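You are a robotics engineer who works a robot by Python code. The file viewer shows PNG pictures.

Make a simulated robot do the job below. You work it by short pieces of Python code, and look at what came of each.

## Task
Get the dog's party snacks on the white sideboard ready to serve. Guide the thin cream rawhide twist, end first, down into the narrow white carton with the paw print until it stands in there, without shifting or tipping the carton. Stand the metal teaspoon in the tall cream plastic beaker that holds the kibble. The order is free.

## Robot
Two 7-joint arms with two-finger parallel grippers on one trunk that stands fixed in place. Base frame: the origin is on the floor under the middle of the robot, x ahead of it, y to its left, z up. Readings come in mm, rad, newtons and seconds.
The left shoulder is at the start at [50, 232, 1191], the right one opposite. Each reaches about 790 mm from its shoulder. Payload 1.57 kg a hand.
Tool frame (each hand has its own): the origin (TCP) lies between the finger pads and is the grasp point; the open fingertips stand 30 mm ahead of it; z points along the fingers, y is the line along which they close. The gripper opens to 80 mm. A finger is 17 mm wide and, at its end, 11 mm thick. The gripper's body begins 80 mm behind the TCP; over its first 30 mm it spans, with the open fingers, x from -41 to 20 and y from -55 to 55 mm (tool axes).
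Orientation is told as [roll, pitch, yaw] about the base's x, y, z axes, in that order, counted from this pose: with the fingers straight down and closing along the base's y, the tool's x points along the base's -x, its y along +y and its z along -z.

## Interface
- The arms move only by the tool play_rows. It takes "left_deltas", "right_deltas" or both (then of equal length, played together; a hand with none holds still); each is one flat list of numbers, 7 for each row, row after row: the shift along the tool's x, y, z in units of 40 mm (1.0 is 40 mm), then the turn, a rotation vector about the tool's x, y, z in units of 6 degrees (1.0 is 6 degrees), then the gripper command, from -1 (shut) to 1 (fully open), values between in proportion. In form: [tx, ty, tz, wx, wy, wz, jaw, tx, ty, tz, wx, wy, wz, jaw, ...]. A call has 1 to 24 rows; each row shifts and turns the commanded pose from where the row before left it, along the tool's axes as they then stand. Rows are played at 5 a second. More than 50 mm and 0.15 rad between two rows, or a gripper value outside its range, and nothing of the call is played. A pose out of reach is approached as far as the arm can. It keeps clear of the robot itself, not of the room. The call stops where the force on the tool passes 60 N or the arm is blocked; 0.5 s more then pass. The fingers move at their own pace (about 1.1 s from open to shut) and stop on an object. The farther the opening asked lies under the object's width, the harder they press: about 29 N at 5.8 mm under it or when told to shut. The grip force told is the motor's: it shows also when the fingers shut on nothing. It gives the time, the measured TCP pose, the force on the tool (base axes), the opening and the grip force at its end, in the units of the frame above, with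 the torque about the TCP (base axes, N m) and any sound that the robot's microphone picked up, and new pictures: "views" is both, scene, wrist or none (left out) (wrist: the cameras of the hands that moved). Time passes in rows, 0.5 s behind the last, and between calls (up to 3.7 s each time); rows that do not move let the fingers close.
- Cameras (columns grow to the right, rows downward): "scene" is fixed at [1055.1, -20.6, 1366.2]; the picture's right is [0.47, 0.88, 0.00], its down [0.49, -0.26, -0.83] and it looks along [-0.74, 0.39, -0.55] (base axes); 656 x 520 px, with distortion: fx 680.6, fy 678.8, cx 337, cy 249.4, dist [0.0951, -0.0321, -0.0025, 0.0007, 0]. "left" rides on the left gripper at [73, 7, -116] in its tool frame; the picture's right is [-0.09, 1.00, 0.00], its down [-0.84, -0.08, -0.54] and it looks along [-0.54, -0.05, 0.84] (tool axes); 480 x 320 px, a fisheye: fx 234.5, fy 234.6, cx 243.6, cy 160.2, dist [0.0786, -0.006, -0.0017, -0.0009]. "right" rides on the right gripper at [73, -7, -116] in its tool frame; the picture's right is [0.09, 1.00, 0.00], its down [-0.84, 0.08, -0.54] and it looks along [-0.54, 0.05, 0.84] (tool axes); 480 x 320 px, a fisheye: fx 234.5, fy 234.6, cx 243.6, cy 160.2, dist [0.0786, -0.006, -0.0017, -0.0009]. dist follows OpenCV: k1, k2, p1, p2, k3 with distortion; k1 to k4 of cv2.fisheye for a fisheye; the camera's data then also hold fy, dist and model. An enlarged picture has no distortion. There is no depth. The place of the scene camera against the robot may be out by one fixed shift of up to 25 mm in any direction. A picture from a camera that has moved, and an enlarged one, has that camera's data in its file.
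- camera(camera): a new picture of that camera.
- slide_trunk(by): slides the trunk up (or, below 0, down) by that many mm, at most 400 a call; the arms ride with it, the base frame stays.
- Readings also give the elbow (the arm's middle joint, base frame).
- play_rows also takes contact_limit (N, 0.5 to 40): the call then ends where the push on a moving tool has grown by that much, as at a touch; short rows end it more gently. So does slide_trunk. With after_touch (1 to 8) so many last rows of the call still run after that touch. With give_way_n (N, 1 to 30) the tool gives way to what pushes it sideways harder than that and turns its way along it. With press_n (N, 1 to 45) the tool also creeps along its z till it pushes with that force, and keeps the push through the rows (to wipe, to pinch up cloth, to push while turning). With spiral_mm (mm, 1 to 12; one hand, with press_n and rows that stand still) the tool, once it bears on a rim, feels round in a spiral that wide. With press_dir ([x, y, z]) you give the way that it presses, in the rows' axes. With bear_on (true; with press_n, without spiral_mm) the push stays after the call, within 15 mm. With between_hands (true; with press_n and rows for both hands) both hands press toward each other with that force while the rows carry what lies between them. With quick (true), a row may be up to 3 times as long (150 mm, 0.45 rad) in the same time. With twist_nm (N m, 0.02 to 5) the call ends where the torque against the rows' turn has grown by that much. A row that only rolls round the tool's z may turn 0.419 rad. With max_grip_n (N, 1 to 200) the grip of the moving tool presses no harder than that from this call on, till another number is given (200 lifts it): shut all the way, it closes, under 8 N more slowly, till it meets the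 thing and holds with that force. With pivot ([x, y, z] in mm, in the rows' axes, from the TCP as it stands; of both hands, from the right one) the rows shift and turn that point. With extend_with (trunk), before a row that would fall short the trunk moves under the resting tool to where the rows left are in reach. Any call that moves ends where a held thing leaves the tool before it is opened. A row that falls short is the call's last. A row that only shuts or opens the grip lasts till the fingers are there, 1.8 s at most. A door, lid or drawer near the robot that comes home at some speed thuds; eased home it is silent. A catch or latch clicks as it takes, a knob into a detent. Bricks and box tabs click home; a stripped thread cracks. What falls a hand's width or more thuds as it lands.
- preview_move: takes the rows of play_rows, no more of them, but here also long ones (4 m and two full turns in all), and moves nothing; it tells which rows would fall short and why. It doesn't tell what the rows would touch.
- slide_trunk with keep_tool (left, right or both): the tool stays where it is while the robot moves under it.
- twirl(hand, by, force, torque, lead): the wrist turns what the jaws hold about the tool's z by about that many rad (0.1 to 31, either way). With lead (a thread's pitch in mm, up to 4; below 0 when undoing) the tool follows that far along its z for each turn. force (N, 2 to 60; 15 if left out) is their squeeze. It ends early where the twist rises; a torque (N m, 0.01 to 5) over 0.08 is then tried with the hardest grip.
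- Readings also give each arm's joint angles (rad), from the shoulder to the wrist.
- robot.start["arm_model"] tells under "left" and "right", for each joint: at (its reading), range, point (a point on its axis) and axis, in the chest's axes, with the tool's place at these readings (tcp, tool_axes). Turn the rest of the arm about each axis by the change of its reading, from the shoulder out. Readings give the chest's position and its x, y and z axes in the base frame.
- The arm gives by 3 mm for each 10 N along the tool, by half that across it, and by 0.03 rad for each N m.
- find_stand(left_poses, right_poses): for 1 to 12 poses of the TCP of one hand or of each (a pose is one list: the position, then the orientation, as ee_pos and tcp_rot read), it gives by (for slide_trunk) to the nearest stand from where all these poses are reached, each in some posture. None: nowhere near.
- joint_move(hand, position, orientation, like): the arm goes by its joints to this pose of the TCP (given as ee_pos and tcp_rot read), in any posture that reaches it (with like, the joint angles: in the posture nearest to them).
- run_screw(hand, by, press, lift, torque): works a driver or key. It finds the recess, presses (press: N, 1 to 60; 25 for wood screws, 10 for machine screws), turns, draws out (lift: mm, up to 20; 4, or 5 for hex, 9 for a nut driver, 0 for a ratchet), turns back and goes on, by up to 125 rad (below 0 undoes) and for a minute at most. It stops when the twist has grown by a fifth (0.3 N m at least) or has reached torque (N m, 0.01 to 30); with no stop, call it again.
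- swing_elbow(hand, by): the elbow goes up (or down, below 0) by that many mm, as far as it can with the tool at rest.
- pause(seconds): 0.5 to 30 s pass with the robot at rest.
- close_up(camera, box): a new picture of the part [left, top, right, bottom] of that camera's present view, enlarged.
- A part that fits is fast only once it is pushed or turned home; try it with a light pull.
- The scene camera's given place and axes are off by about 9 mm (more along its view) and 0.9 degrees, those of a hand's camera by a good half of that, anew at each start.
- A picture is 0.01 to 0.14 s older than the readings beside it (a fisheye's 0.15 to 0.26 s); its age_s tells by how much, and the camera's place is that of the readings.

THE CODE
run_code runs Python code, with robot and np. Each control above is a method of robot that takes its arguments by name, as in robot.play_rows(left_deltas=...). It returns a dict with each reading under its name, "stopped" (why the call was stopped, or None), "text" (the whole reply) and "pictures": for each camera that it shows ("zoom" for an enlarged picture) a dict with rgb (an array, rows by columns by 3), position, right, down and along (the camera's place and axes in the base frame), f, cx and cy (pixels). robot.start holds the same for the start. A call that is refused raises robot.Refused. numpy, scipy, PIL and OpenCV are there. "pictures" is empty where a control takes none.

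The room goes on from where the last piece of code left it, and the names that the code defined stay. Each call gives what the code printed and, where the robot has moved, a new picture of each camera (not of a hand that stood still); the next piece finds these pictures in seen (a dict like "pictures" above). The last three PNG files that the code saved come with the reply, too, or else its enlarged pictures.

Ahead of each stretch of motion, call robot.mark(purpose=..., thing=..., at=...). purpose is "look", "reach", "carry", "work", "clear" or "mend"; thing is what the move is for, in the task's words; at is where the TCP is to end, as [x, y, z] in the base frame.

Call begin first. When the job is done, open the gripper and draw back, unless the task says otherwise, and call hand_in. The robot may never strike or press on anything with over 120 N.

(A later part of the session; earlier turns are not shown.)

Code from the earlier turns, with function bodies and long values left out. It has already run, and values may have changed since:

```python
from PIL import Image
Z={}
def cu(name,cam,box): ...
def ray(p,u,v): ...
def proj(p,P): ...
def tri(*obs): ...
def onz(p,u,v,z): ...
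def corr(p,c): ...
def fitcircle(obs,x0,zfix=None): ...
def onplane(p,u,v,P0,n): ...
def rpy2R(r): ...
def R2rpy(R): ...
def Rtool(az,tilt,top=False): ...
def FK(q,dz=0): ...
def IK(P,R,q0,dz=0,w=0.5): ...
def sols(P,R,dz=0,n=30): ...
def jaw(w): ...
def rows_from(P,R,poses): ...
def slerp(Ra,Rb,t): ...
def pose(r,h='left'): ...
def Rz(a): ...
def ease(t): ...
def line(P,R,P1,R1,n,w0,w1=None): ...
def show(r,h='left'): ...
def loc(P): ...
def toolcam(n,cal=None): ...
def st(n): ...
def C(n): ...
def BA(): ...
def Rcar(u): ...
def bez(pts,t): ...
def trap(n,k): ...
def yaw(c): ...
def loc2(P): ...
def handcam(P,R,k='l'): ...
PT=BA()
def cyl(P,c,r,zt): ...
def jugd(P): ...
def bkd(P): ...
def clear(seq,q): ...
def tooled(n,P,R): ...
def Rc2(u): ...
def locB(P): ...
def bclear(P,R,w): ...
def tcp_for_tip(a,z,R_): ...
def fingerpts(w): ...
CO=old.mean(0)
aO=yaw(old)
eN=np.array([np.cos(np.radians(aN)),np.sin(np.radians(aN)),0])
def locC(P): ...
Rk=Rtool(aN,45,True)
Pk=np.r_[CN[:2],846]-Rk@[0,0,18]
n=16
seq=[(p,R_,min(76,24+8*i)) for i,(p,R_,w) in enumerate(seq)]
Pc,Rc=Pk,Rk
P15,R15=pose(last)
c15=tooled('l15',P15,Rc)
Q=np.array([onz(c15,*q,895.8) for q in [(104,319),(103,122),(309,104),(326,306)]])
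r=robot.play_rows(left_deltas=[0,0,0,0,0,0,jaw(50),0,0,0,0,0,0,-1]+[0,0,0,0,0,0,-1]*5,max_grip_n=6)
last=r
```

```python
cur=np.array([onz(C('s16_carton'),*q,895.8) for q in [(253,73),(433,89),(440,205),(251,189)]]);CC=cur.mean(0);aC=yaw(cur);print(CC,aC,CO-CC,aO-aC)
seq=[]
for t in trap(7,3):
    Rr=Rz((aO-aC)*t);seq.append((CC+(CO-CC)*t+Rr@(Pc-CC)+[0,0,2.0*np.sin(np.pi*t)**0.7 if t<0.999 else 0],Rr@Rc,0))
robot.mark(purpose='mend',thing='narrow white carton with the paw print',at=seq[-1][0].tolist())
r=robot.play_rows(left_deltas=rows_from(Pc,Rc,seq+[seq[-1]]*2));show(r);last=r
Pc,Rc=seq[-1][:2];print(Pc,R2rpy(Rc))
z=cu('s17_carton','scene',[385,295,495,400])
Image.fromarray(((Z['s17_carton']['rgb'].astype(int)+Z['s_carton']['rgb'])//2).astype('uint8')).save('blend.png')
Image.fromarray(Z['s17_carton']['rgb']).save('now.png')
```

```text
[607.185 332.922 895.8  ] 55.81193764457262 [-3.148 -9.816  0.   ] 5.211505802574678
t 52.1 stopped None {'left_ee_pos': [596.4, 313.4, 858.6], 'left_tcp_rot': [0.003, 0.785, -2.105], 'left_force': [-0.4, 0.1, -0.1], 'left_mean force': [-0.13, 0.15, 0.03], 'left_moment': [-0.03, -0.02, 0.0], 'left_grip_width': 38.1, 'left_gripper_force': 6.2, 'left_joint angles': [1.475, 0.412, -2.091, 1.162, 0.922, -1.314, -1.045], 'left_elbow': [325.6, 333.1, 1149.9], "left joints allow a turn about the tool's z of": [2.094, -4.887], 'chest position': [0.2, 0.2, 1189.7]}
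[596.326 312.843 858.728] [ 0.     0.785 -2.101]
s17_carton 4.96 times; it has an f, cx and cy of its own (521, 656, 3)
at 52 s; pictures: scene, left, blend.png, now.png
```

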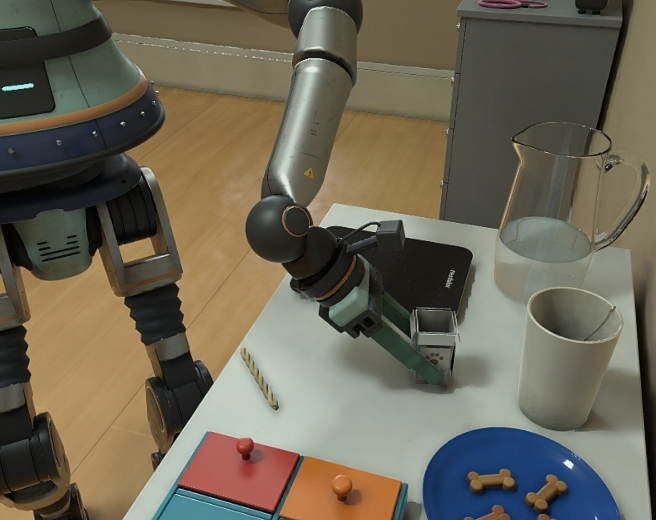

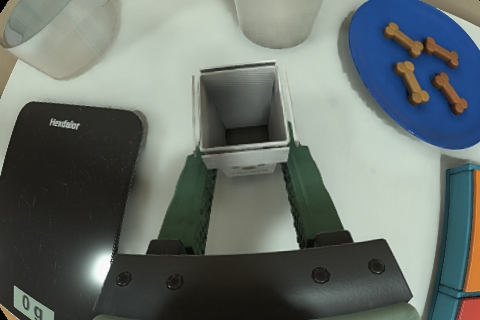

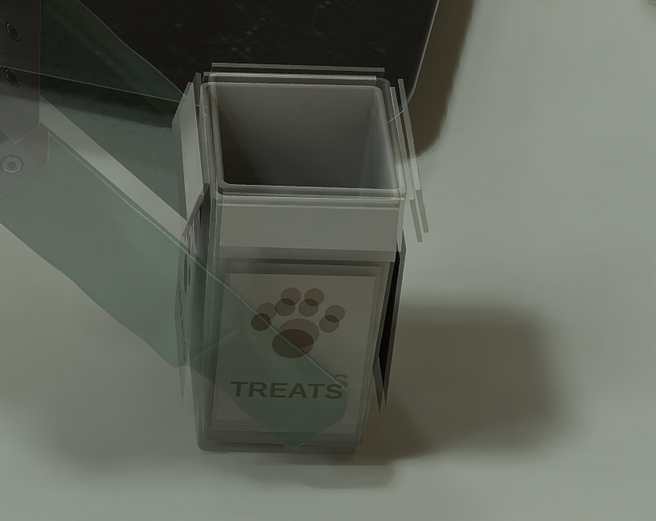

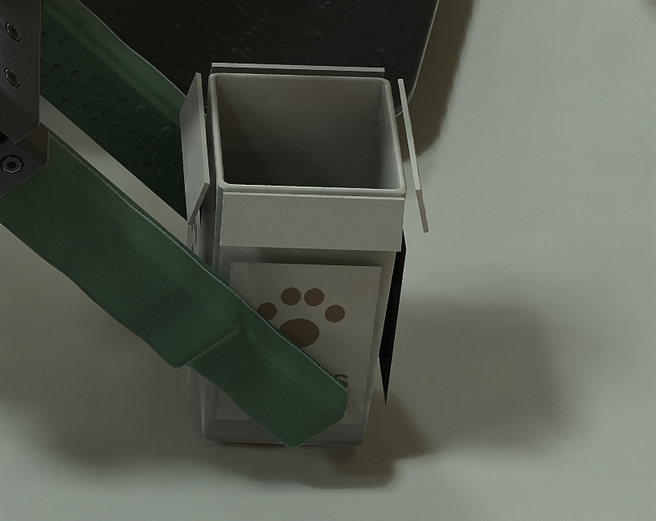

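```python
Pd=Pc+[0.4,-2.3,-1.8]
robot.mark(purpose='mend',thing='narrow white carton with the paw print',at=Pd.tolist())
r=robot.play_rows(left_deltas=rows_from(Pc,Rc,line(Pc,Rc,Pd,Rc,2,0)+[(Pd,Rc,0)]*2+[(Pd,Rc,w) for w in (46,60,74)]));show(r);last=r
Pc=Pd
z=cu('s18_carton','scene',[385,295,495,400])
Image.fromarray(((Z['s18_carton']['rgb'].astype(int)+Z['s_carton']['rgb'])//2).astype('uint8')).save('blend.png')
A_,B_=PT['twA'],PT['twB']
Rt=Rtool(0,0,True)
Pt=np.array([B_[0]-9.5,B_[1],851.0]);Ptn=Pt+[0,0,24]
eO=np.array([np.cos(np.radians(aO)),np.sin(np.radians(aO)),0]);fO=np.array([eO[1],-eO[0],0])
def locC(P): return np.round([(P-CO)@eO,(P-CO)@fO,P[2]],1)
n=16;us=np.r_[0,0,0,trap(12,2),1]
seq=[(bez([Pc,Pc-eO*80+[0,0,50],Ptn+[-5,15,55],Ptn],t),Rtool(aO*(1-u),45*(1-u),True),74-48*u) for t,u in zip(trap(n,3),us)]
for p,R_,w in seq: print(p.round(),round(w),locC(p+R_@[8.5,w/2,30]),locC(p+R_@[8.5,-w/2,30]))
d=np.array(rows_from(Pc,Rc,seq)).reshape(-1,7);print(np.radians(np.linalg.norm(d[:,3:6],axis=1)*6).max())
print(clear(seq,np.array(last['left_joint angles'])))
Ri=Rtool(16,83,True)
print(robot.preview_move(left_deltas=rows_from(Pc,Rc,seq+[(Pt,Rt,0),(Pt+[0,0,50],Rt,0),([580,317,1020],Ri,0),([580,317,915],Ri,0)]))['text'])
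```

```text
t 54.2 stopped None {'left_ee_pos': [596.0, 309.9, 857.0], 'left_tcp_rot': [0.003, 0.785, -2.096], 'left_force': [-0.3, -0.3, -0.3], 'left_mean force': [0.26, 0.25, 0.05], 'left_moment': [-0.02, -0.04, 0.01], 'left_grip_width': 73.9, 'left_gripper_force': 0.0, 'left_joint angles': [1.466, 0.4, -2.087, 1.147, 0.925, -1.321, -1.04], 'left_elbow': [325.5, 329.8, 1150.0], "left joints allow a turn about the tool's z of": [2.094, -4.887], 'chest position': [0.2, 0.2, 1189.7]}
s18_carton 4.96 times; it has an f, cx and cy of its own (521, 656, 3)
[595. 306. 860.] 74 [  8.1  36.7 844.6] [  8.1 -37.3 844.6]
[590. 298. 865.] 74 [ -1.   37.1 850.1] [ -1.  -36.9 850.1]
[585. 286. 873.] 74 [-14.3  38.1 857.9] [-14.3 -35.9 857.9]
[579. 270. 882.] 72 [-33.2  40.7 866.5] [-30.7 -31.7 866.5]
[574. 254. 890.] 69 [-53.   44.  873.2] [-45.7 -24.8 873.2]
[570. 239. 897.] 64 [-73.5  47.6 877.8] [-59.9 -15.4 877.8]
[567. 224. 902.] 60 [-92.7  51.  880.9] [-74.   -5.5 880.9]
[565. 210. 905.] 55 [-110.5   54.3  882.5] [-87.8   4.4 882.5]
[563. 196. 907.] 50 [-126.6   57.2  882.3] [-101.2   14.1  882.3]
[563. 184. 906.] 45 [-140.9   59.5  880.3] [-113.9   23.3  880.3]
[563. 174. 903.] 40 [-153.2   61.3  876.3] [-125.8   31.7  876.3]
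[563. 165. 898.] 36 [-163.2   62.5  870.1] [-136.4   39.   870.1]
[564. 157. 891.] 31 [-171.    62.9  861.8] [-145.8   45.2  861.8]
[565. 153. 884.] 28 [-175.1   63.   854. ] [-151.4   48.8  854. ]
[565. 151. 878.] 26 [-177.    63.2  848.1] [-154.2   50.6  848.1]
[565. 150. 875.] 26 [-177.7   63.9  845. ] [-154.9   51.3  845. ]
0.1323109905824208
{'jug': 195, 'beaker': 129, 'lowest': 884, 'q': array([ 1.46,  0.3 , -1.78,  0.95,  1.63, -1.31, -2.49]), 'err': np.float64(0.0)}
every row is in reach
at 55 s; pictures: scene, left, blend.png
```

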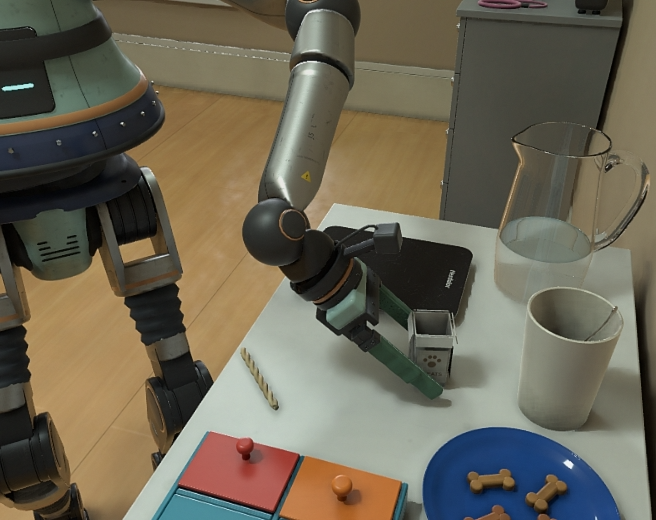

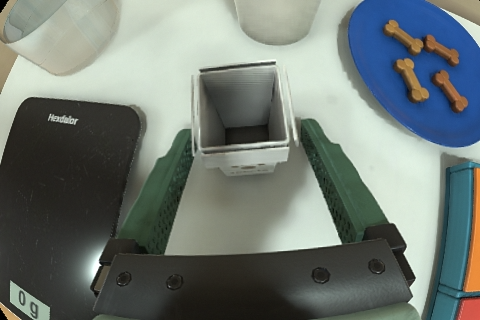

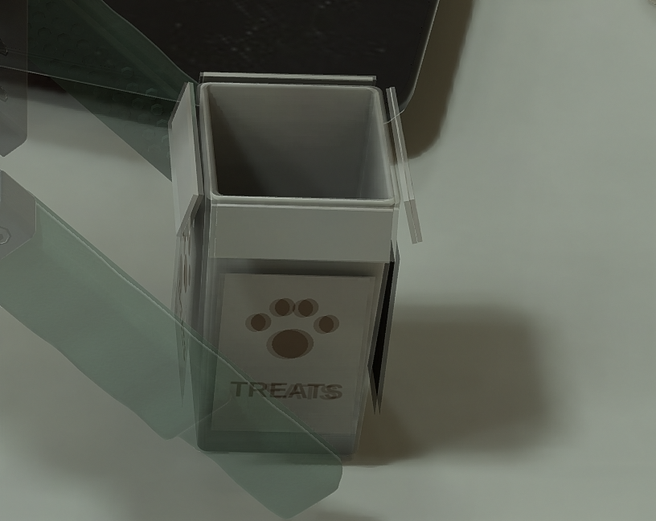

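```python
ws=[74]*6+list(np.linspace(68,26,7))+[26]*3
seq=[(p,R_,w) for (p,R_,_),w in zip(seq,ws)]
robot.mark(purpose='reach',thing='thin cream rawhide twist',at=Pt.tolist())
r=robot.play_rows(left_deltas=rows_from(Pc,Rc,seq),max_grip_n=16);show(r);last=r
Pc,Rc=seq[-1][:2];print(Pc,R2rpy(Rc))
z=cu('s19','scene',[215,325,325,425])
z=cu('l19','left',[195,85,305,205])
z=cu('r19','right',[350,115,420,185])
```

```text
t 58.3 stopped None {'left_ee_pos': [565.9, 149.2, 874.4], 'left_tcp_rot': [0.003, -0.004, 3.14], 'left_force': [-0.3, -0.4, -0.5], 'left_moment': [-0.03, 0.01, 0.03], 'left_grip_width': 27.7, 'left_gripper_force': 0.0, 'left_joint angles': [1.459, 0.304, -1.778, 0.951, 1.632, -1.316, -2.494], 'left_elbow': [333.4, 299.8, 1156.8], "left joints allow a turn about the tool's z of": [0.524, -5.585], 'chest position': [0.0, -0.6, 1191.0]}
[565.387 149.73  875.   ] [0.    0.    3.142]
s19 5.23 times; it has an f, cx and cy of its own (521, 656, 3)
l19 3.85 times; it has an f, cx and cy of its own (480, 480, 3)
r19 4.93 times; it has an f, cx and cy of its own (480, 480, 3)
at 58 s; pictures: scene, left, 130_zoom.png, 131_zoom.png, 132_zoom.png
```

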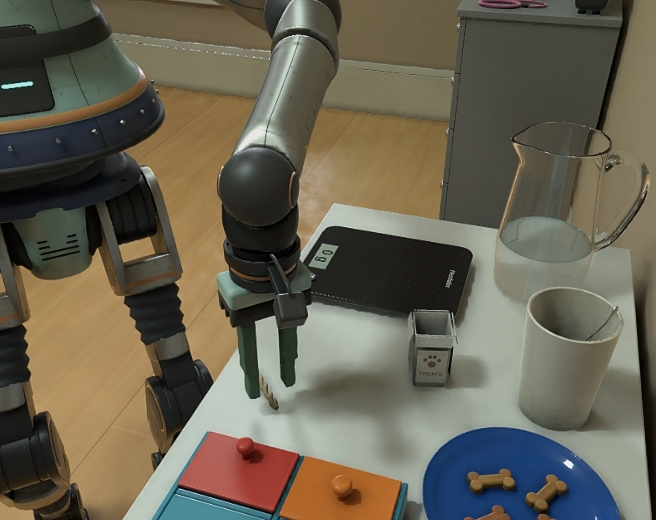

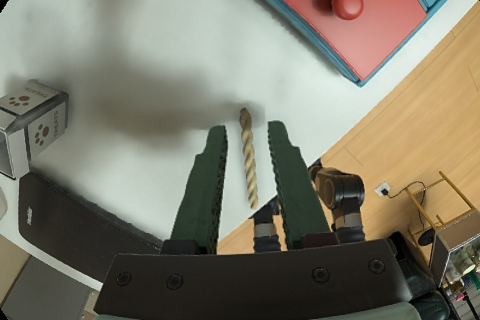

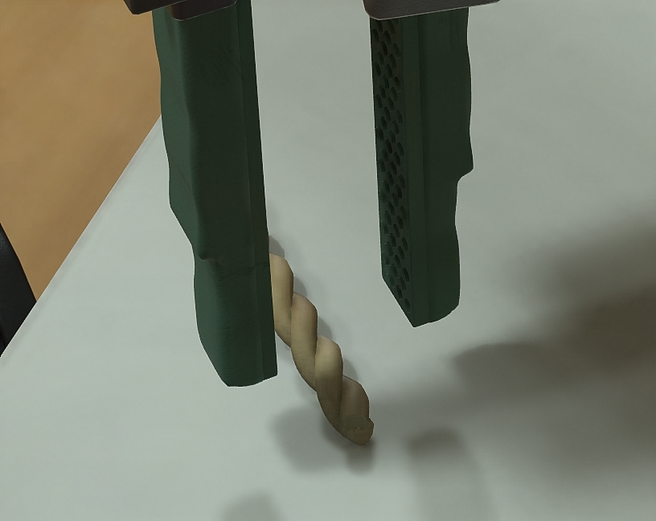

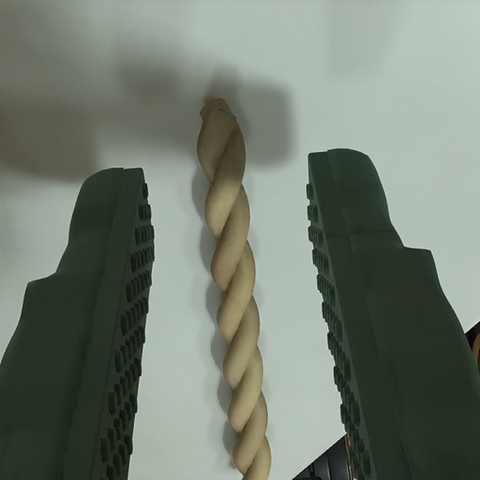

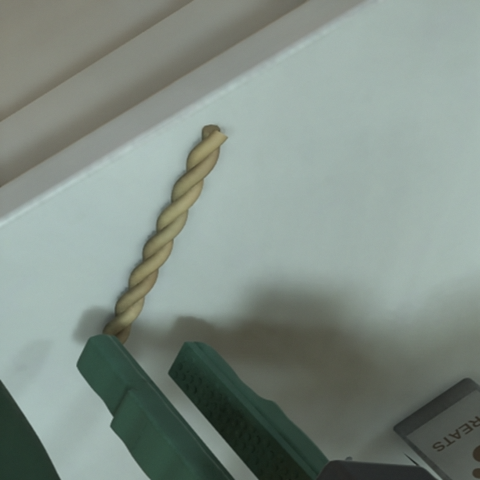

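```python
P19,R19=pose(last);c19=tooled('l19',P19,Rc)
fa=tri((C('s19'),413,327),(c19,143,168));fb=tri((C('s19'),277,375),(c19,308,153));tb=tri((C('s19'),358,430),(c19,215,110))
print(fa,fb,tb);print(P19+Rc@[8.2,-14.6,30],P19+Rc@[8.2,14.6,30])
zt=tb[0][2]
for q in [(215,110),(196,148),(246,152),(205,212),(250,215),(211,270),(255,272),(217,320),(260,322),(254,460)]: print(q,Rc.T@(onz(c19,*q,zt)-P19))
Rr=tri((C('r19'),167,372),(C('s19'),413,327));print(Rr)
```

```text
(array([575.3, 163. , 847.5]), [0.4, 0.4]) (array([574.6, 134.1, 846.4]), [0.6, 0.6]) (array([575.7, 150.1, 824.7]), [0.7, 0.7])
[574.1 163.8 844.4] [574.1 134.6 844.4]
(215, 110) [10.22  -1.528 49.7  ]
(196, 148) [ 2.705 -6.027 49.7  ]
(246, 152) [ 0.915  3.796 49.7  ]
(205, 212) [-11.625  -5.669  49.7  ]
(250, 215) [-13.2     3.564  49.7  ]
(211, 270) [-25.681  -5.778  49.7  ]
(255, 272) [-27.077   3.633  49.7  ]
(217, 320) [-38.768  -5.696  49.7  ]
(260, 322) [-40.212   3.835  49.7  ]
(254, 460) [-81.526  -0.427  49.7  ]
(array([572.7, 163.3, 844.6]), [0.4, 0.4])
at 58 s; pictures: none, as the robot has not moved
```

```python
Pt=Pc+Rc@[-5.0,-1.0,24.0]
robot.mark(purpose='reach',thing='thin cream rawhide twist',at=Pt.tolist())
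seq=[(Pc+(Pt-Pc)*t,Rc,21) for t in (0.2,0.42,0.63,0.8,0.92,0.98,1,1)]
r=robot.play_rows(left_deltas=rows_from(Pc,Rc,seq),contact_limit=2.5);show(r);last=r
Pc=Pt if r['stopped'] is None else pose(r)[0];print(Pt)
z=cu('s20','scene',[225,340,325,430])
z=cu('l20','left',[205,90,295,180])
z=cu('r20','right',[350,115,420,185])
```

```text
t 60.0 stopped None {'left_ee_pos': [558.8, 149.9, 850.6], 'left_tcp_rot': [0.002, -0.003, 3.14], 'left_force': [0.1, 0.9, 0.1], 'left_moment': [0.03, -0.01, 0.01], 'left_grip_width': 19.8, 'left_gripper_force': 0.2, 'left_joint angles': [1.436, 0.3, -1.826, 0.955, 1.637, -1.258, -2.484], 'left_elbow': [333.1, 300.0, 1147.9], "left joints allow a turn about the tool's z of": [0.524, -5.411], 'chest position': [-0.4, 0.3, 1191.8]}
[560.387 150.73  851.   ]
s20 5.81 times; it has an f, cx and cy of its own (521, 656, 3)
l20 5.16 times; it has an f, cx and cy of its own (480, 480, 3)
r20 4.93 times; it has an f, cx and cy of its own (480, 480, 3)
at 60 s; pictures: scene, left, 135_zoom.png, 136_zoom.png, 137_zoom.png
```

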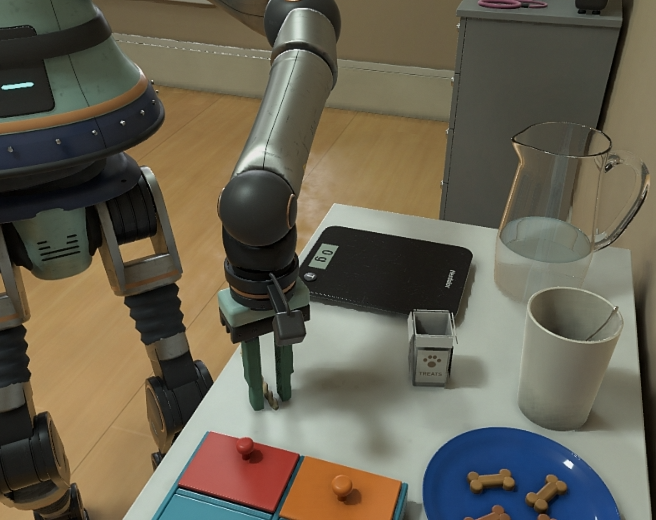

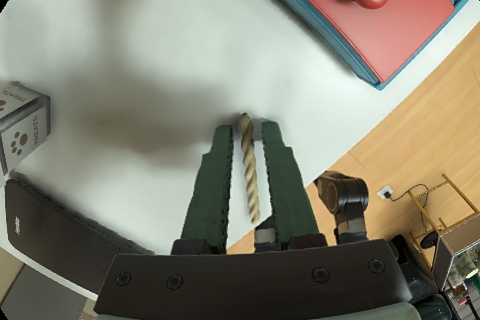

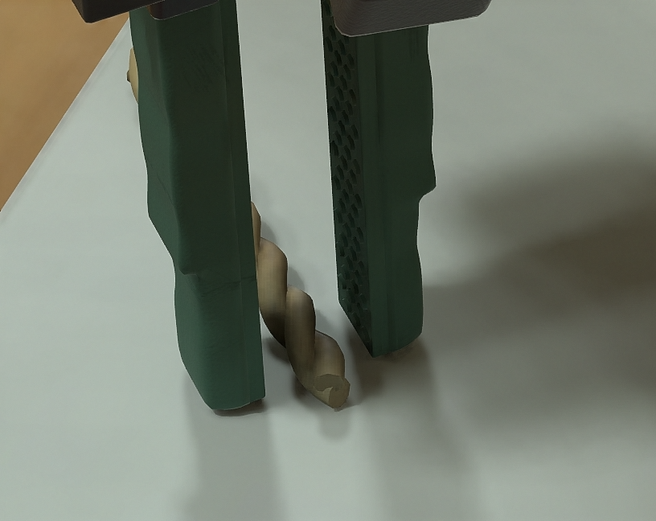

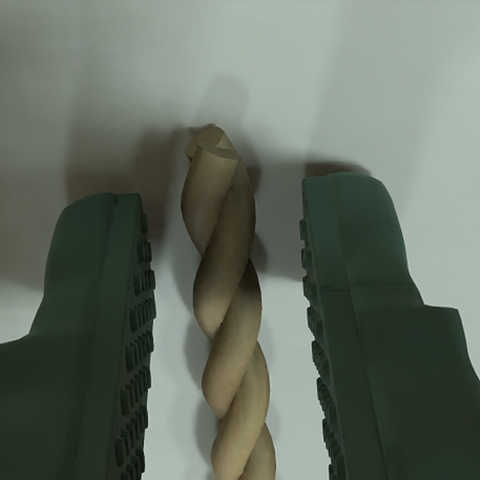

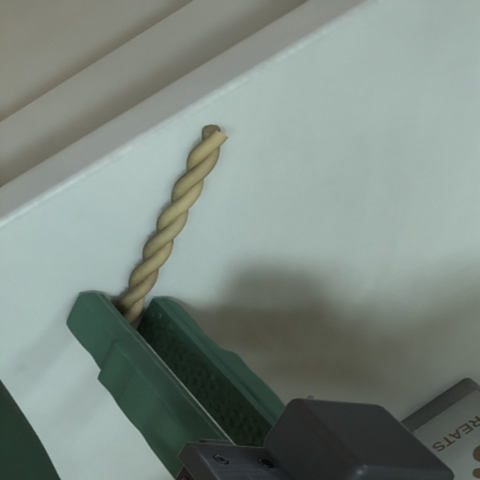

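```python
P20,R20=pose(last);c20=tooled('l20',P20,Rc)
for q in [(212,148),(181,208),(256,212),(193,300),(262,303)]: print(q,Rc.T@(onz(c20,*q,824.5)-P20))
Pt=Pc+Rc@[0.8,0,0.5]
robot.mark(purpose='reach',thing='thin cream rawhide twist',at=Pt.tolist())
r=robot.play_rows(left_deltas=rows_from(Pc,Rc,[(Pt,Rc,15),(Pt,Rc,0)]),max_grip_n=14);show(r);last=r;Pc=Pt
z=cu('s21','scene',[225,340,325,430])
z=cu('l21','left',[185,100,315,235])
z=cu('r21','right',[350,115,420,185])
```

```text
(212, 148) [15.216 -0.454 26.1  ]
(181, 208) [ 7.358 -5.217 26.1  ]
(256, 212) [ 5.872  4.431 26.1  ]
(193, 300) [-6.399 -5.037 26.1  ]
(262, 303) [-7.75   4.268 26.1  ]
t 61.1 stopped None {'left_ee_pos': [561.7, 149.1, 850.3], 'left_tcp_rot': [0.002, -0.003, 3.14], 'left_force': [0.1, 1.0, -0.6], 'left_moment': [0.0, 0.01, 0.01], 'left_grip_width': 8.0, 'left_gripper_force': 13.0, 'left_joint angles': [1.435, 0.293, -1.824, 0.941, 1.639, -1.26, -2.491], 'left_elbow': [335.4, 299.3, 1143.4], "left joints allow a turn about the tool's z of": [0.524, -5.585], 'chest position': [-0.4, 0.3, 1191.7]}
s21 5.81 times; it has an f, cx and cy of its own (521, 656, 3)
l21 3.39 times; it has an f, cx and cy of its own (480, 480, 3)
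r21 4.93 times; it has an f, cx and cy of its own (480, 480, 3)
at 61 s; pictures: scene, left, 140_zoom.png, 141_zoom.png, 142_zoom.png
```

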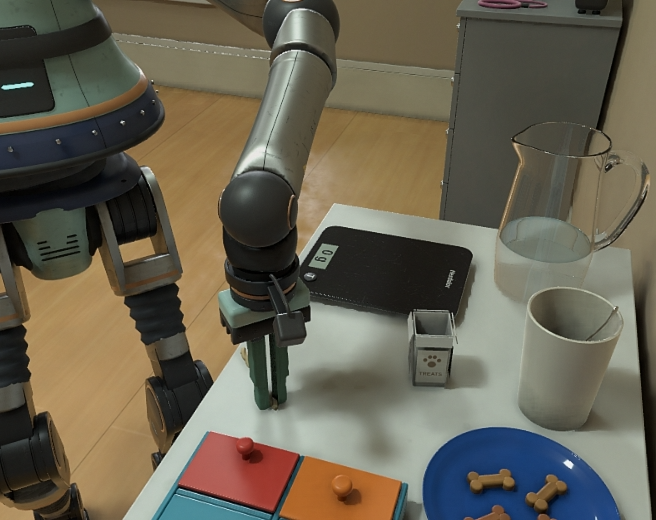

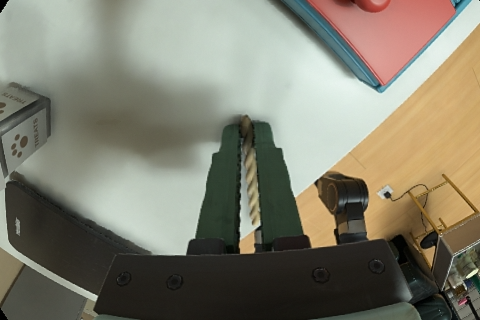

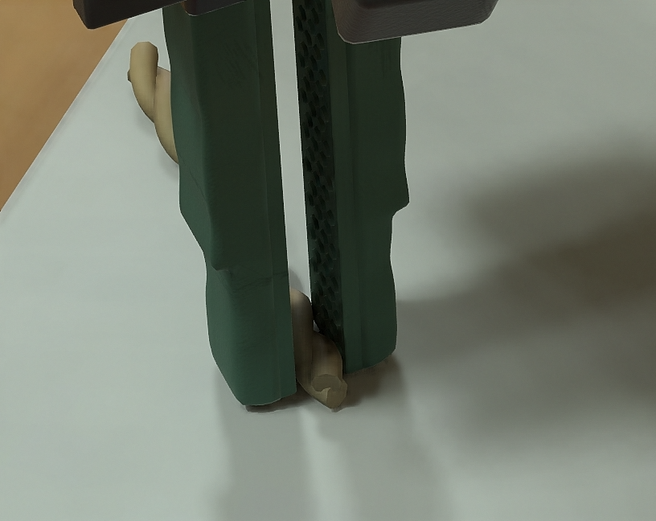

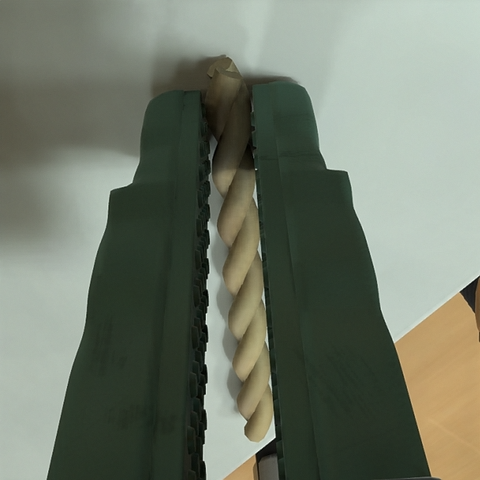

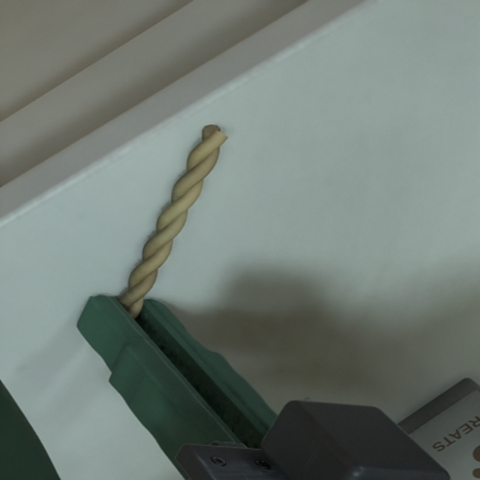

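```python
P21,_=pose(last)
aT=Rc.T@(PT['twA']-P21);aT[1]=0;bT=aT+[100,0,0];print(aT)
T0=Pc+Rc@aT;T1=np.r_[CO[:2],914]
n=20;us=np.r_[0,trap(16,3),1,1,1]
seqT=[]
for t,u in zip(trap(n,3),us):
    R_=Rtool(16*u,82*u,True);tip=bez([T0,T0+[12,12,60],[560,205,850],[585,275,950],T1],t);seqT.append((tip-R_@aT,R_,0))
for p,R_,w in seqT: print(p.round(),(p+R_@aT).round(),locC(p+R_@aT))
d=np.array(rows_from(Pc,Rc,seqT)).reshape(-1,7);print(np.radians(np.linalg.norm(d[:,3:6],axis=1)*6).max(),np.linalg.norm(d[:,:3],axis=1).max()*40)
fin=[(seqT[-1][0]-[0,0,z],seqT[-1][1],0) for z in (30,60,93)]
print(clear(seqT+fin,np.array(last['left_joint angles'])))
print(robot.preview_move(left_deltas=rows_from(Pc,Rc,seqT+fin))['text'])
```

```text
[-86.694   0.     25.158]
[562. 151. 854.] [475. 151. 829.] [-212.5  -29.5  828.8]
[563. 154. 862.] [477. 153. 835.] [-210.   -28.6  834.9]
[566. 158. 875.] [481. 156. 843.] [-205.3  -26.6  842.7]
[570. 164. 890.] [488. 162. 851.] [-197.3  -23.1  851. ]
[573. 172. 905.] [496. 168. 858.] [-187.7  -19.   857.7]
[576. 181. 919.] [506. 176. 863.] [-176.6  -14.7  863.4]
[579. 191. 932.] [515. 184. 869.] [-164.3  -10.3  868.9]
[582. 201. 944.] [525. 194. 874.] [-151.    -6.2  874.3]
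[584. 211. 956.] [535. 205. 880.] [-136.9   -2.6  880.1]
[585. 222. 967.] [545. 216. 886.] [-122.2    0.5  886.3]
[585. 234. 978.] [555. 228. 893.] [-107.2    2.9  892.9]
[585. 245. 987.] [563. 240. 900.] [-92.    4.5 899.7]
[583. 256. 996.] [572. 253. 906.] [-76.8   5.4 906.4]
[ 581.  267. 1003.] [579. 266. 913.] [-61.7   5.5 912.6]
[ 580.  278. 1008.] [586. 280. 918.] [-47.    5.  917.6]
[ 582.  290. 1010.] [592. 293. 921.] [-32.7   3.9 920.7]
[ 585.  302. 1010.] [597. 305. 921.] [-19.1   2.4 921.1]
[ 588.  311. 1008.] [601. 314. 919.] [ -9.3   1.2 918.9]
[ 591.  317. 1005.] [603. 320. 916.] [ -3.    0.4 915.9]
[ 592.  320. 1003.] [604. 323. 914.] [  0.   0. 914.]
0.11216404968253192 17.6637890677864
{'jug': 136, 'beaker': 162, 'lowest': 878, 'q': array([ 1.27,  0.82, -2.04,  1.63, -0.4 , -1.23, -0.92]), 'err': np.float64(0.0)}
every row is in reach
at 61 s; pictures: scene
```

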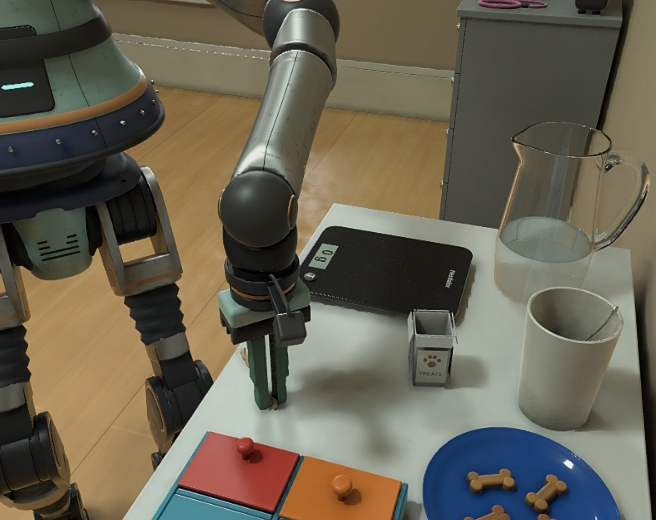

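```python
robot.mark(purpose='carry',thing='thin cream rawhide twist',at=(seqT[-1][0]-[0,0,90]).tolist())
r=robot.play_rows(left_deltas=rows_from(Pc,Rc,seqT));show(r);last=r
Pc,Rc=seqT[-1][:2];print(Pc,R2rpy(Rc))
z=cu('s22','scene',[385,220,495,345]);print(proj(C('s22'),[Pc+Rc@aT,Pc+Rc@bT]))
z=cu('l22','left',[185,110,315,260])
z=cu('r22','right',[410,170,480,250]);print(proj(C('r22'),[Pc+Rc@aT,Pc+Rc@bT]))
```

```text
t 65.6 stopped None {'left_ee_pos': [593.0, 319.6, 1004.4], 'left_tcp_rot': [0.026, 1.433, -2.839], 'left_force': [-0.2, -0.7, -0.7], 'left_moment': [0.0, 0.0, -0.01], 'left_grip_width': 7.9, 'left_gripper_force': 14.0, 'left_joint angles': [1.518, 0.937, -2.056, 1.862, -0.222, -1.234, -1.093], 'left_elbow': [239.4, 455.0, 1167.4], "left joints allow a turn about the tool's z of": [2.094, -5.934], 'chest position': [0.2, -0.4, 1190.3]}
[ 591.687  319.565 1003.352] [-0.     1.431 -2.862]
s22 4.16 times; it has an f, cx and cy of its own (521, 656, 3)
[[308.313 375.624]
 [389.891  65.992]]
l22 3.01 times; it has an f, cx and cy of its own (480, 480, 3)
r22 3.10 times; it has an f, cx and cy of its own (480, 480, 3)
[[148.878 191.94 ]
 [305.23  356.946]]
at 66 s; pictures: scene, left, 147_zoom.png, 148_zoom.png, 149_zoom.png
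```

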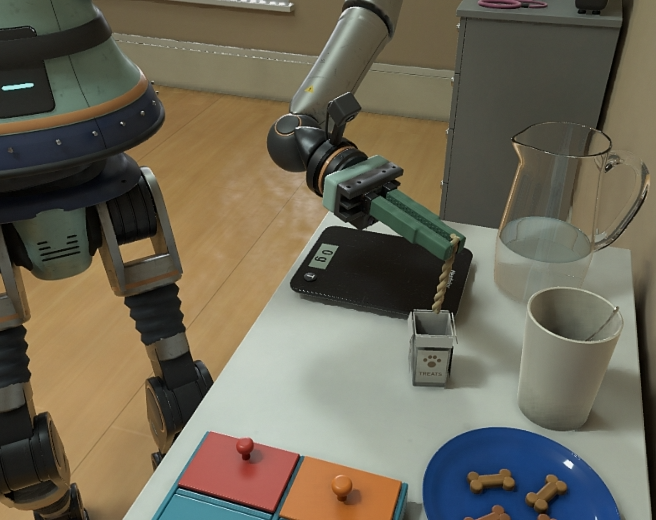

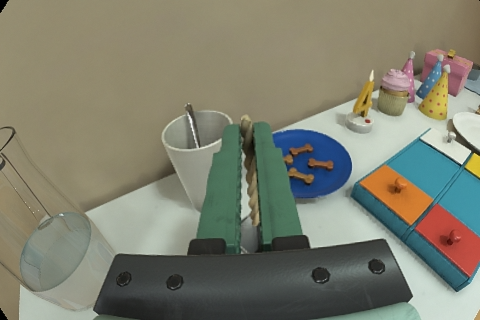

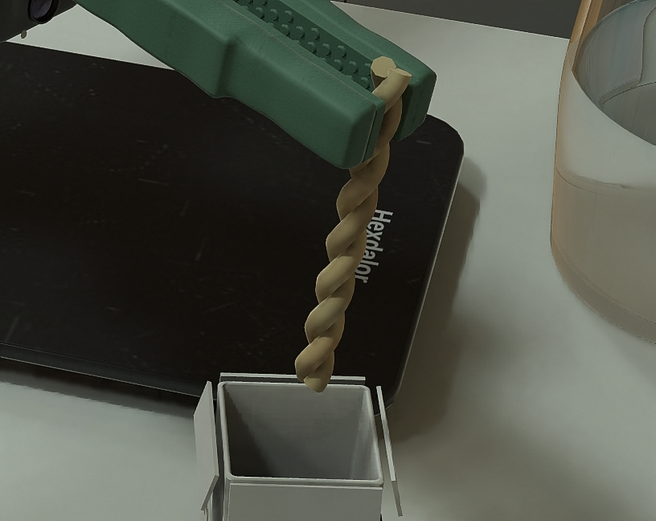

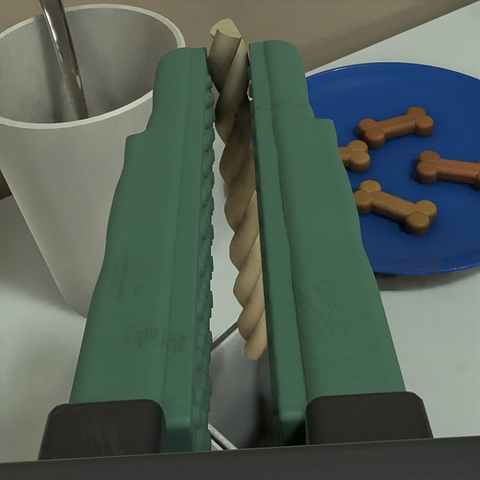

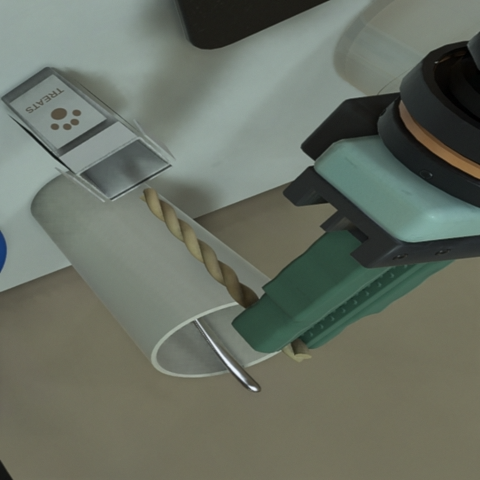

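```python
P22,R22=pose(last)
ta=tri((C('s22'),311,378),(C('r22'),149,190),(tooled('l22',P22,Rc),254,357));tb=tri((C('s22'),390,70),(C('r22'),303,358))
rimc=np.mean([onz(C('s22'),*q,896) for q in [(217,381),(369,384),(383,486),(225,481)]],axis=0)
print(ta,tb,rimc,locC(ta[0]),locC(tb[0]),locC(rimc))
off=np.r_[(rimc-ta[0])[:2],0];print(off)
if np.linalg.norm(off)<5:
    Pa=Pc+off+[0,0,834-ta[0][2]];Pe=Pa-[0,0,13]
    robot.mark(purpose='carry',thing='thin cream rawhide twist',at=Pe.tolist())
    r=robot.play_rows(left_deltas=rows_from(Pc,Rc,[(Pc+(Pa-Pc)*t,Rc,0) for t in trap(10,3)]));show(r);last=r
    Pc=Pa;print(Pa)
    z=cu('s23_carton','scene',[385,295,495,400])
    z=cu('l23','left',[175,90,325,240])
    z=cu('r23','right',[410,170,480,250])
```

```text
(array([604. , 323.8, 912.9]), [0.2, 0.5, 0.4]) (array([ 618.5,  326.4, 1012.9]), [0.2, 0.2]) [603.895 321.923 896.   ] [  0.6  -0.4 912.9] [   9.9   11.1 1012.9] [ -1.1   0.4 896. ]
[-0.105 -1.877  0.   ]
t 68.2 stopped None {'left_ee_pos': [594.0, 315.5, 924.4], 'left_tcp_rot': [0.024, 1.431, -2.839], 'left_force': [0.3, 0.0, 0.2], 'left_moment': [-0.01, -0.01, 0.01], 'left_grip_width': 7.9, 'left_gripper_force': 13.4, 'left_joint angles': [1.335, 0.819, -2.089, 1.674, -0.356, -1.251, -0.92], 'left_elbow': [255.6, 436.2, 1133.4], "left joints allow a turn about the tool's z of": [2.269, -5.76], 'chest position': [1.0, 2.0, 1192.3]}
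[591.582 317.688 924.452]
s23_carton 4.96 times; it has an f, cx and cy of its own (521, 656, 3)
l23 3.02 times; it has an f, cx and cy of its own (480, 480, 3)
r23 3.10 times; it has an f, cx and cy of its own (480, 480, 3)
at 68 s; pictures: scene, left, 152_zoom.png, 153_zoom.png, 154_zoom.png
```

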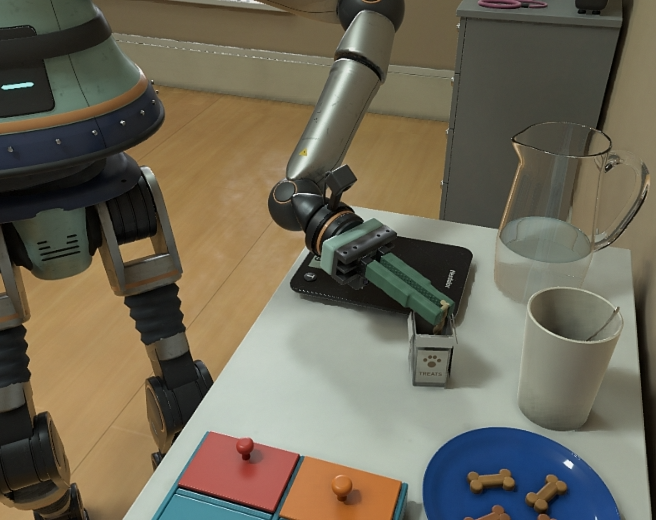

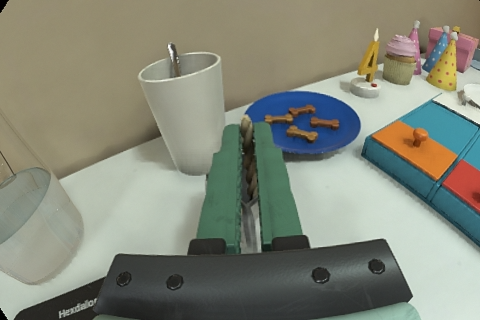

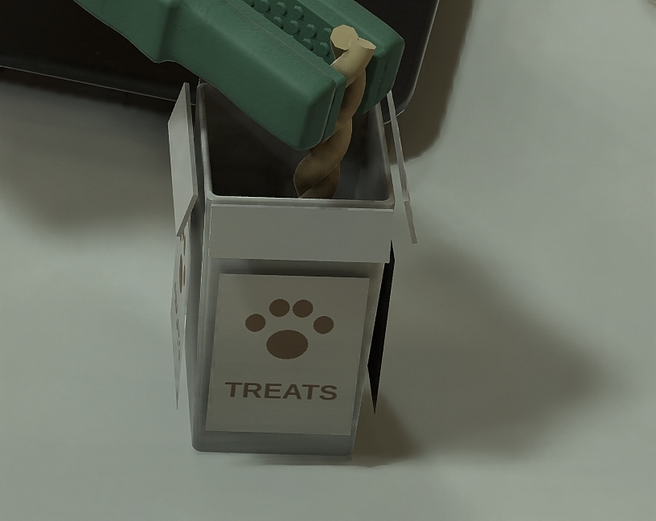

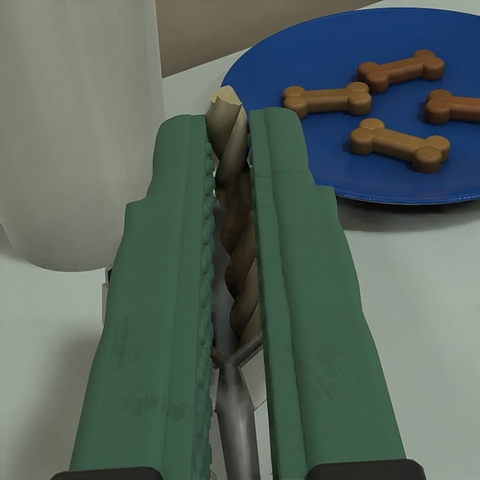

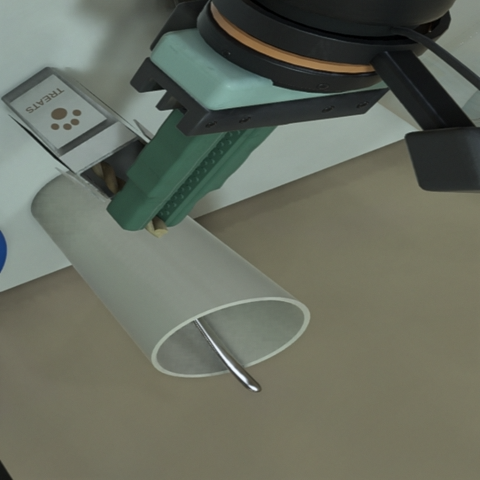

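```python
zs=[2,4,5.5,6.5,7.5,8.3,9.1,9.9,10.6,11.3,12,12]
seq=[(Pc+np.array([-1.2,1.3,0])*min(1,(i+1)/3)-[0,0,z],Rc,0) for i,z in enumerate(zs)]
r=robot.play_rows(left_deltas=rows_from(Pc,Rc,seq),contact_limit=1.5);show(r);last=r
P,R=pose(r);print('tip z',P[2]-P22[2]+ta[0][2])
z=cu('s24_carton','scene',[385,295,495,400])
z=cu('l24','left',[175,90,325,240])
z=cu('r24','right',[410,170,480,250])
```

```text
t 70.9 stopped stopped in row 8 (left hand): the force on the tool changed by as much as was asked; the commanded pose now lies on the row's line, as far along as the tool got {'left_ee_pos': [590.7, 317.6, 915.4], 'left_tcp_rot': [0.023, 1.431, -2.839], 'left_force': [-0.1, 0.1, 0.9], 'left_moment': [0.0, -0.03, -0.02], 'left_grip_width': 7.9, 'left_gripper_force': 14.1, 'left_joint angles': [1.314, 0.812, -2.091, 1.655, -0.372, -1.25, -0.904], 'left_elbow': [253.2, 435.1, 1125.6], "left joints allow a turn about the tool's z of": [2.269, -5.76], 'chest position': [1.0, 2.0, 1192.3]}
tip z 823.9
s24_carton 4.96 times; it has an f, cx and cy of its own (521, 656, 3)
l24 3.02 times; it has an f, cx and cy of its own (480, 480, 3)
r24 3.10 times; it has an f, cx and cy of its own (480, 480, 3)
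at 71 s; pictures: scene, left, 157_zoom.png, 158_zoom.png, 159_zoom.png
```

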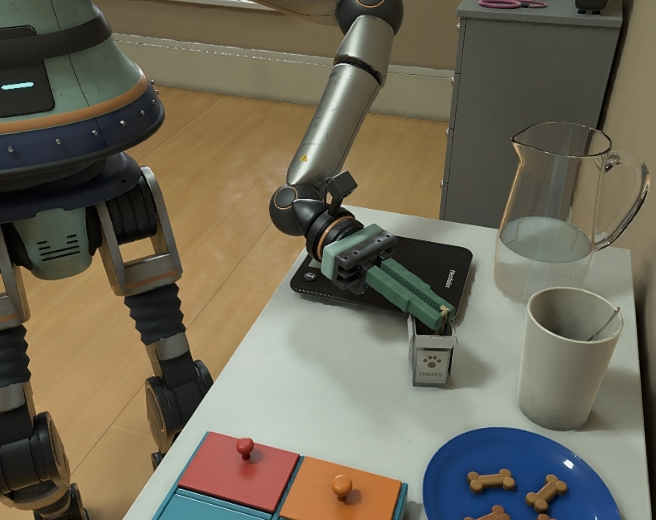

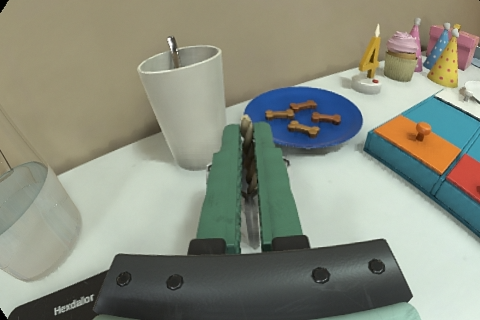

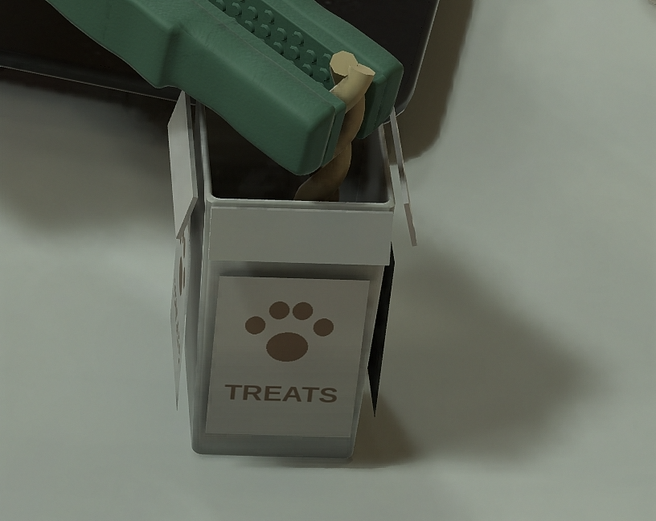

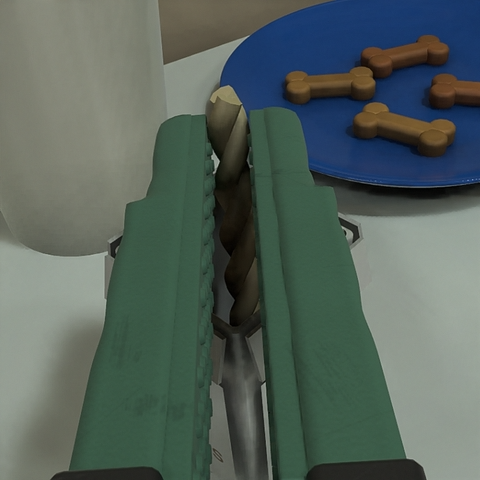

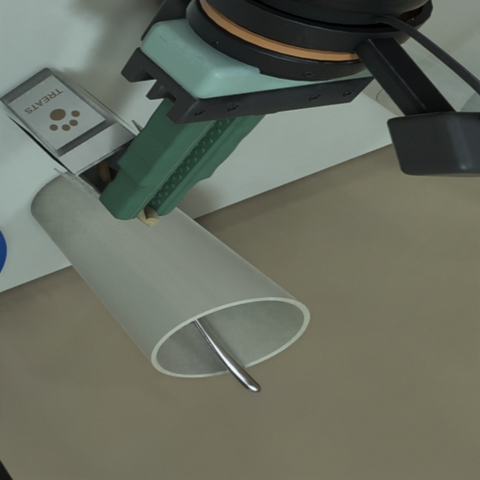

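```python
Pc=P;eI=np.array([np.cos(np.radians(16)),np.sin(np.radians(16)),0])
Pf=Pc-eI*85+[0,0,115]
seq=[(Pc,Rc,w) for w in (13,13,22)]+[(bez([Pc,Pc-eI*50+[0,0,38],Pf],t),Rc,min(80,28+8*i)) for i,t in enumerate(trap(10,3))]
robot.mark(purpose='clear',thing='thin cream rawhide twist',at=Pf.tolist())
r=robot.play_rows(left_deltas=rows_from(Pc,Rc,seq));show(r);last=r
Pc=Pf
z=cu('s25_carton','scene',[385,295,495,400])
z=cu('l25','left',[170,85,310,235])
z=cu('r25','right',[410,170,480,250])
```

```text
t 74.0 stopped None {'left_ee_pos': [509.7, 294.8, 1031.2], 'left_tcp_rot': [-0.03, 1.432, -2.897], 'left_force': [0.4, -0.5, -0.4], 'left_moment': [-0.01, -0.01, 0.0], 'left_grip_width': 79.8, 'left_gripper_force': 0.1, 'left_joint angles': [1.52, 1.059, -2.049, 2.234, -0.246, -1.48, -1.196], 'left_elbow': [210.2, 479.7, 1173.7], "left joints allow a turn about the tool's z of": [2.094, -5.934], 'chest position': [-0.4, 0.4, 1193.0]}
s25_carton 4.96 times; it has an f, cx and cy of its own (521, 656, 3)
l25 3.04 times; it has an f, cx and cy of its own (480, 480, 3)
r25 3.10 times; it has an f, cx and cy of its own (480, 480, 3)
at 74 s; pictures: scene, left, 162_zoom.png, 163_zoom.png, 164_zoom.png
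```

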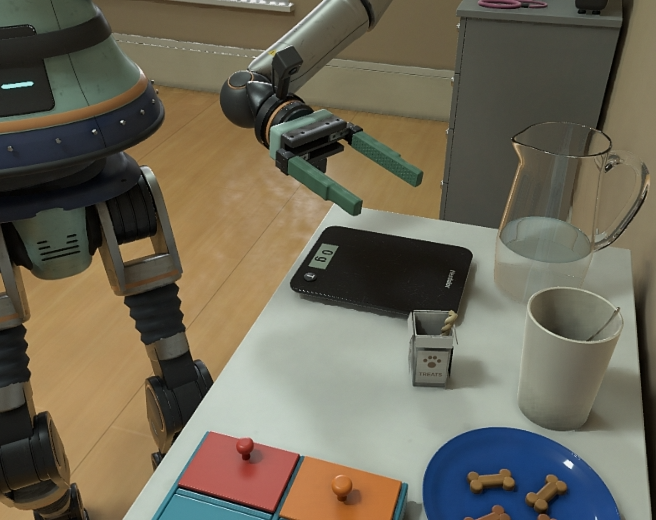

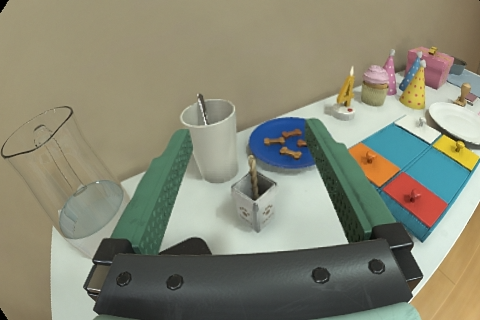

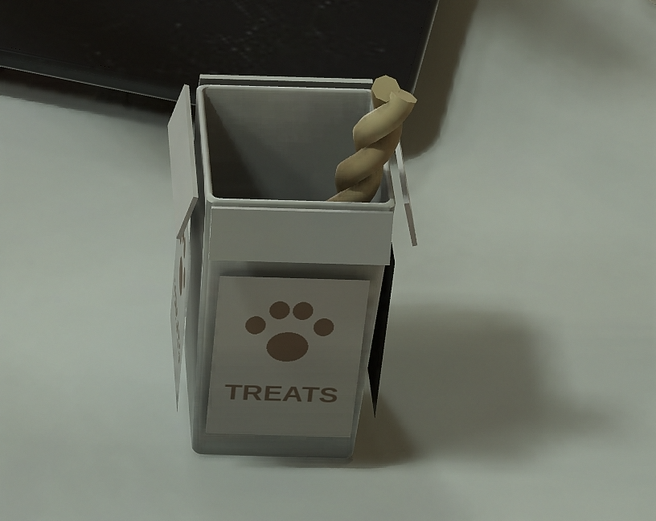

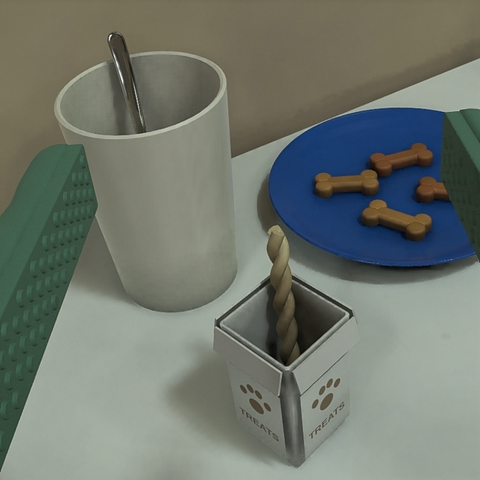

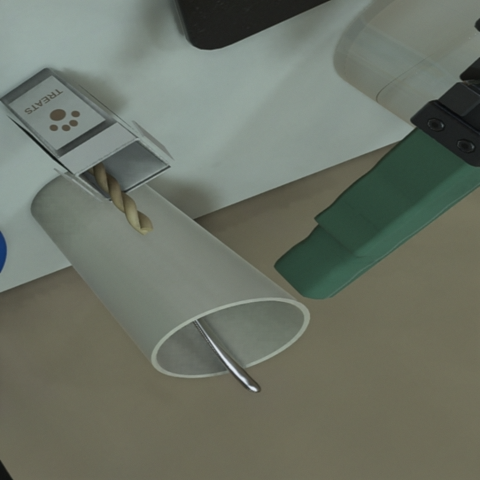

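```python
r=robot.pause(seconds=3)
cu('s26_carton','scene',[385,295,495,400]);cu('s26_b','scene',[480,270,656,440]);cu('r26','right',[410,170,480,250])
now=robot.camera(camera='scene')['pictures']['scene']['rgb']
Image.fromarray(((now.astype(int)+Z['s0']['rgb'])//2).astype('uint8')).resize((984,780),Image.LANCZOS).save('blend.png')
Image.fromarray(np.hstack([Z['s26_carton']['rgb'],Z['s26_b']['rgb']])).save('end.png')
Image.fromarray(np.hstack([Z['r22']['rgb'],Z['r26']['rgb']])).save('end_r.png')
fin=np.array([onz(C('s25_carton'),*q,895.8) for q in [(196,87),(377,90),(394,207),(205,203)]]);print('carton shift',fin.mean(0)-CO,yaw(fin)-aO)
print('twist top',tri((C('s25_carton'),393,93),(C('r25'),147,230),(C('l25'),275,230)))
print('spoon top',tri((C('r25'),259,390),(C('l25'),114,33)))
```

```text
s26_carton 4.96 times; it has an f, cx and cy of its own (521, 656, 3)
s26_b 3.09 times; it has an f, cx and cy of its own (521, 656, 3)
r26 3.10 times; it has an f, cx and cy of its own (480, 480, 3)
carton shift [ 0.363 -1.528  0.   ] -0.11359561044409361
twist top (array([626.4, 329.2, 923.1]), [0.1, 0.6, 0.5])
spoon top (array([725. , 437.8, 962.7]), [0.5, 0.5])
at 77 s; pictures: scene, blend.png, end.png, end_r.png
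```

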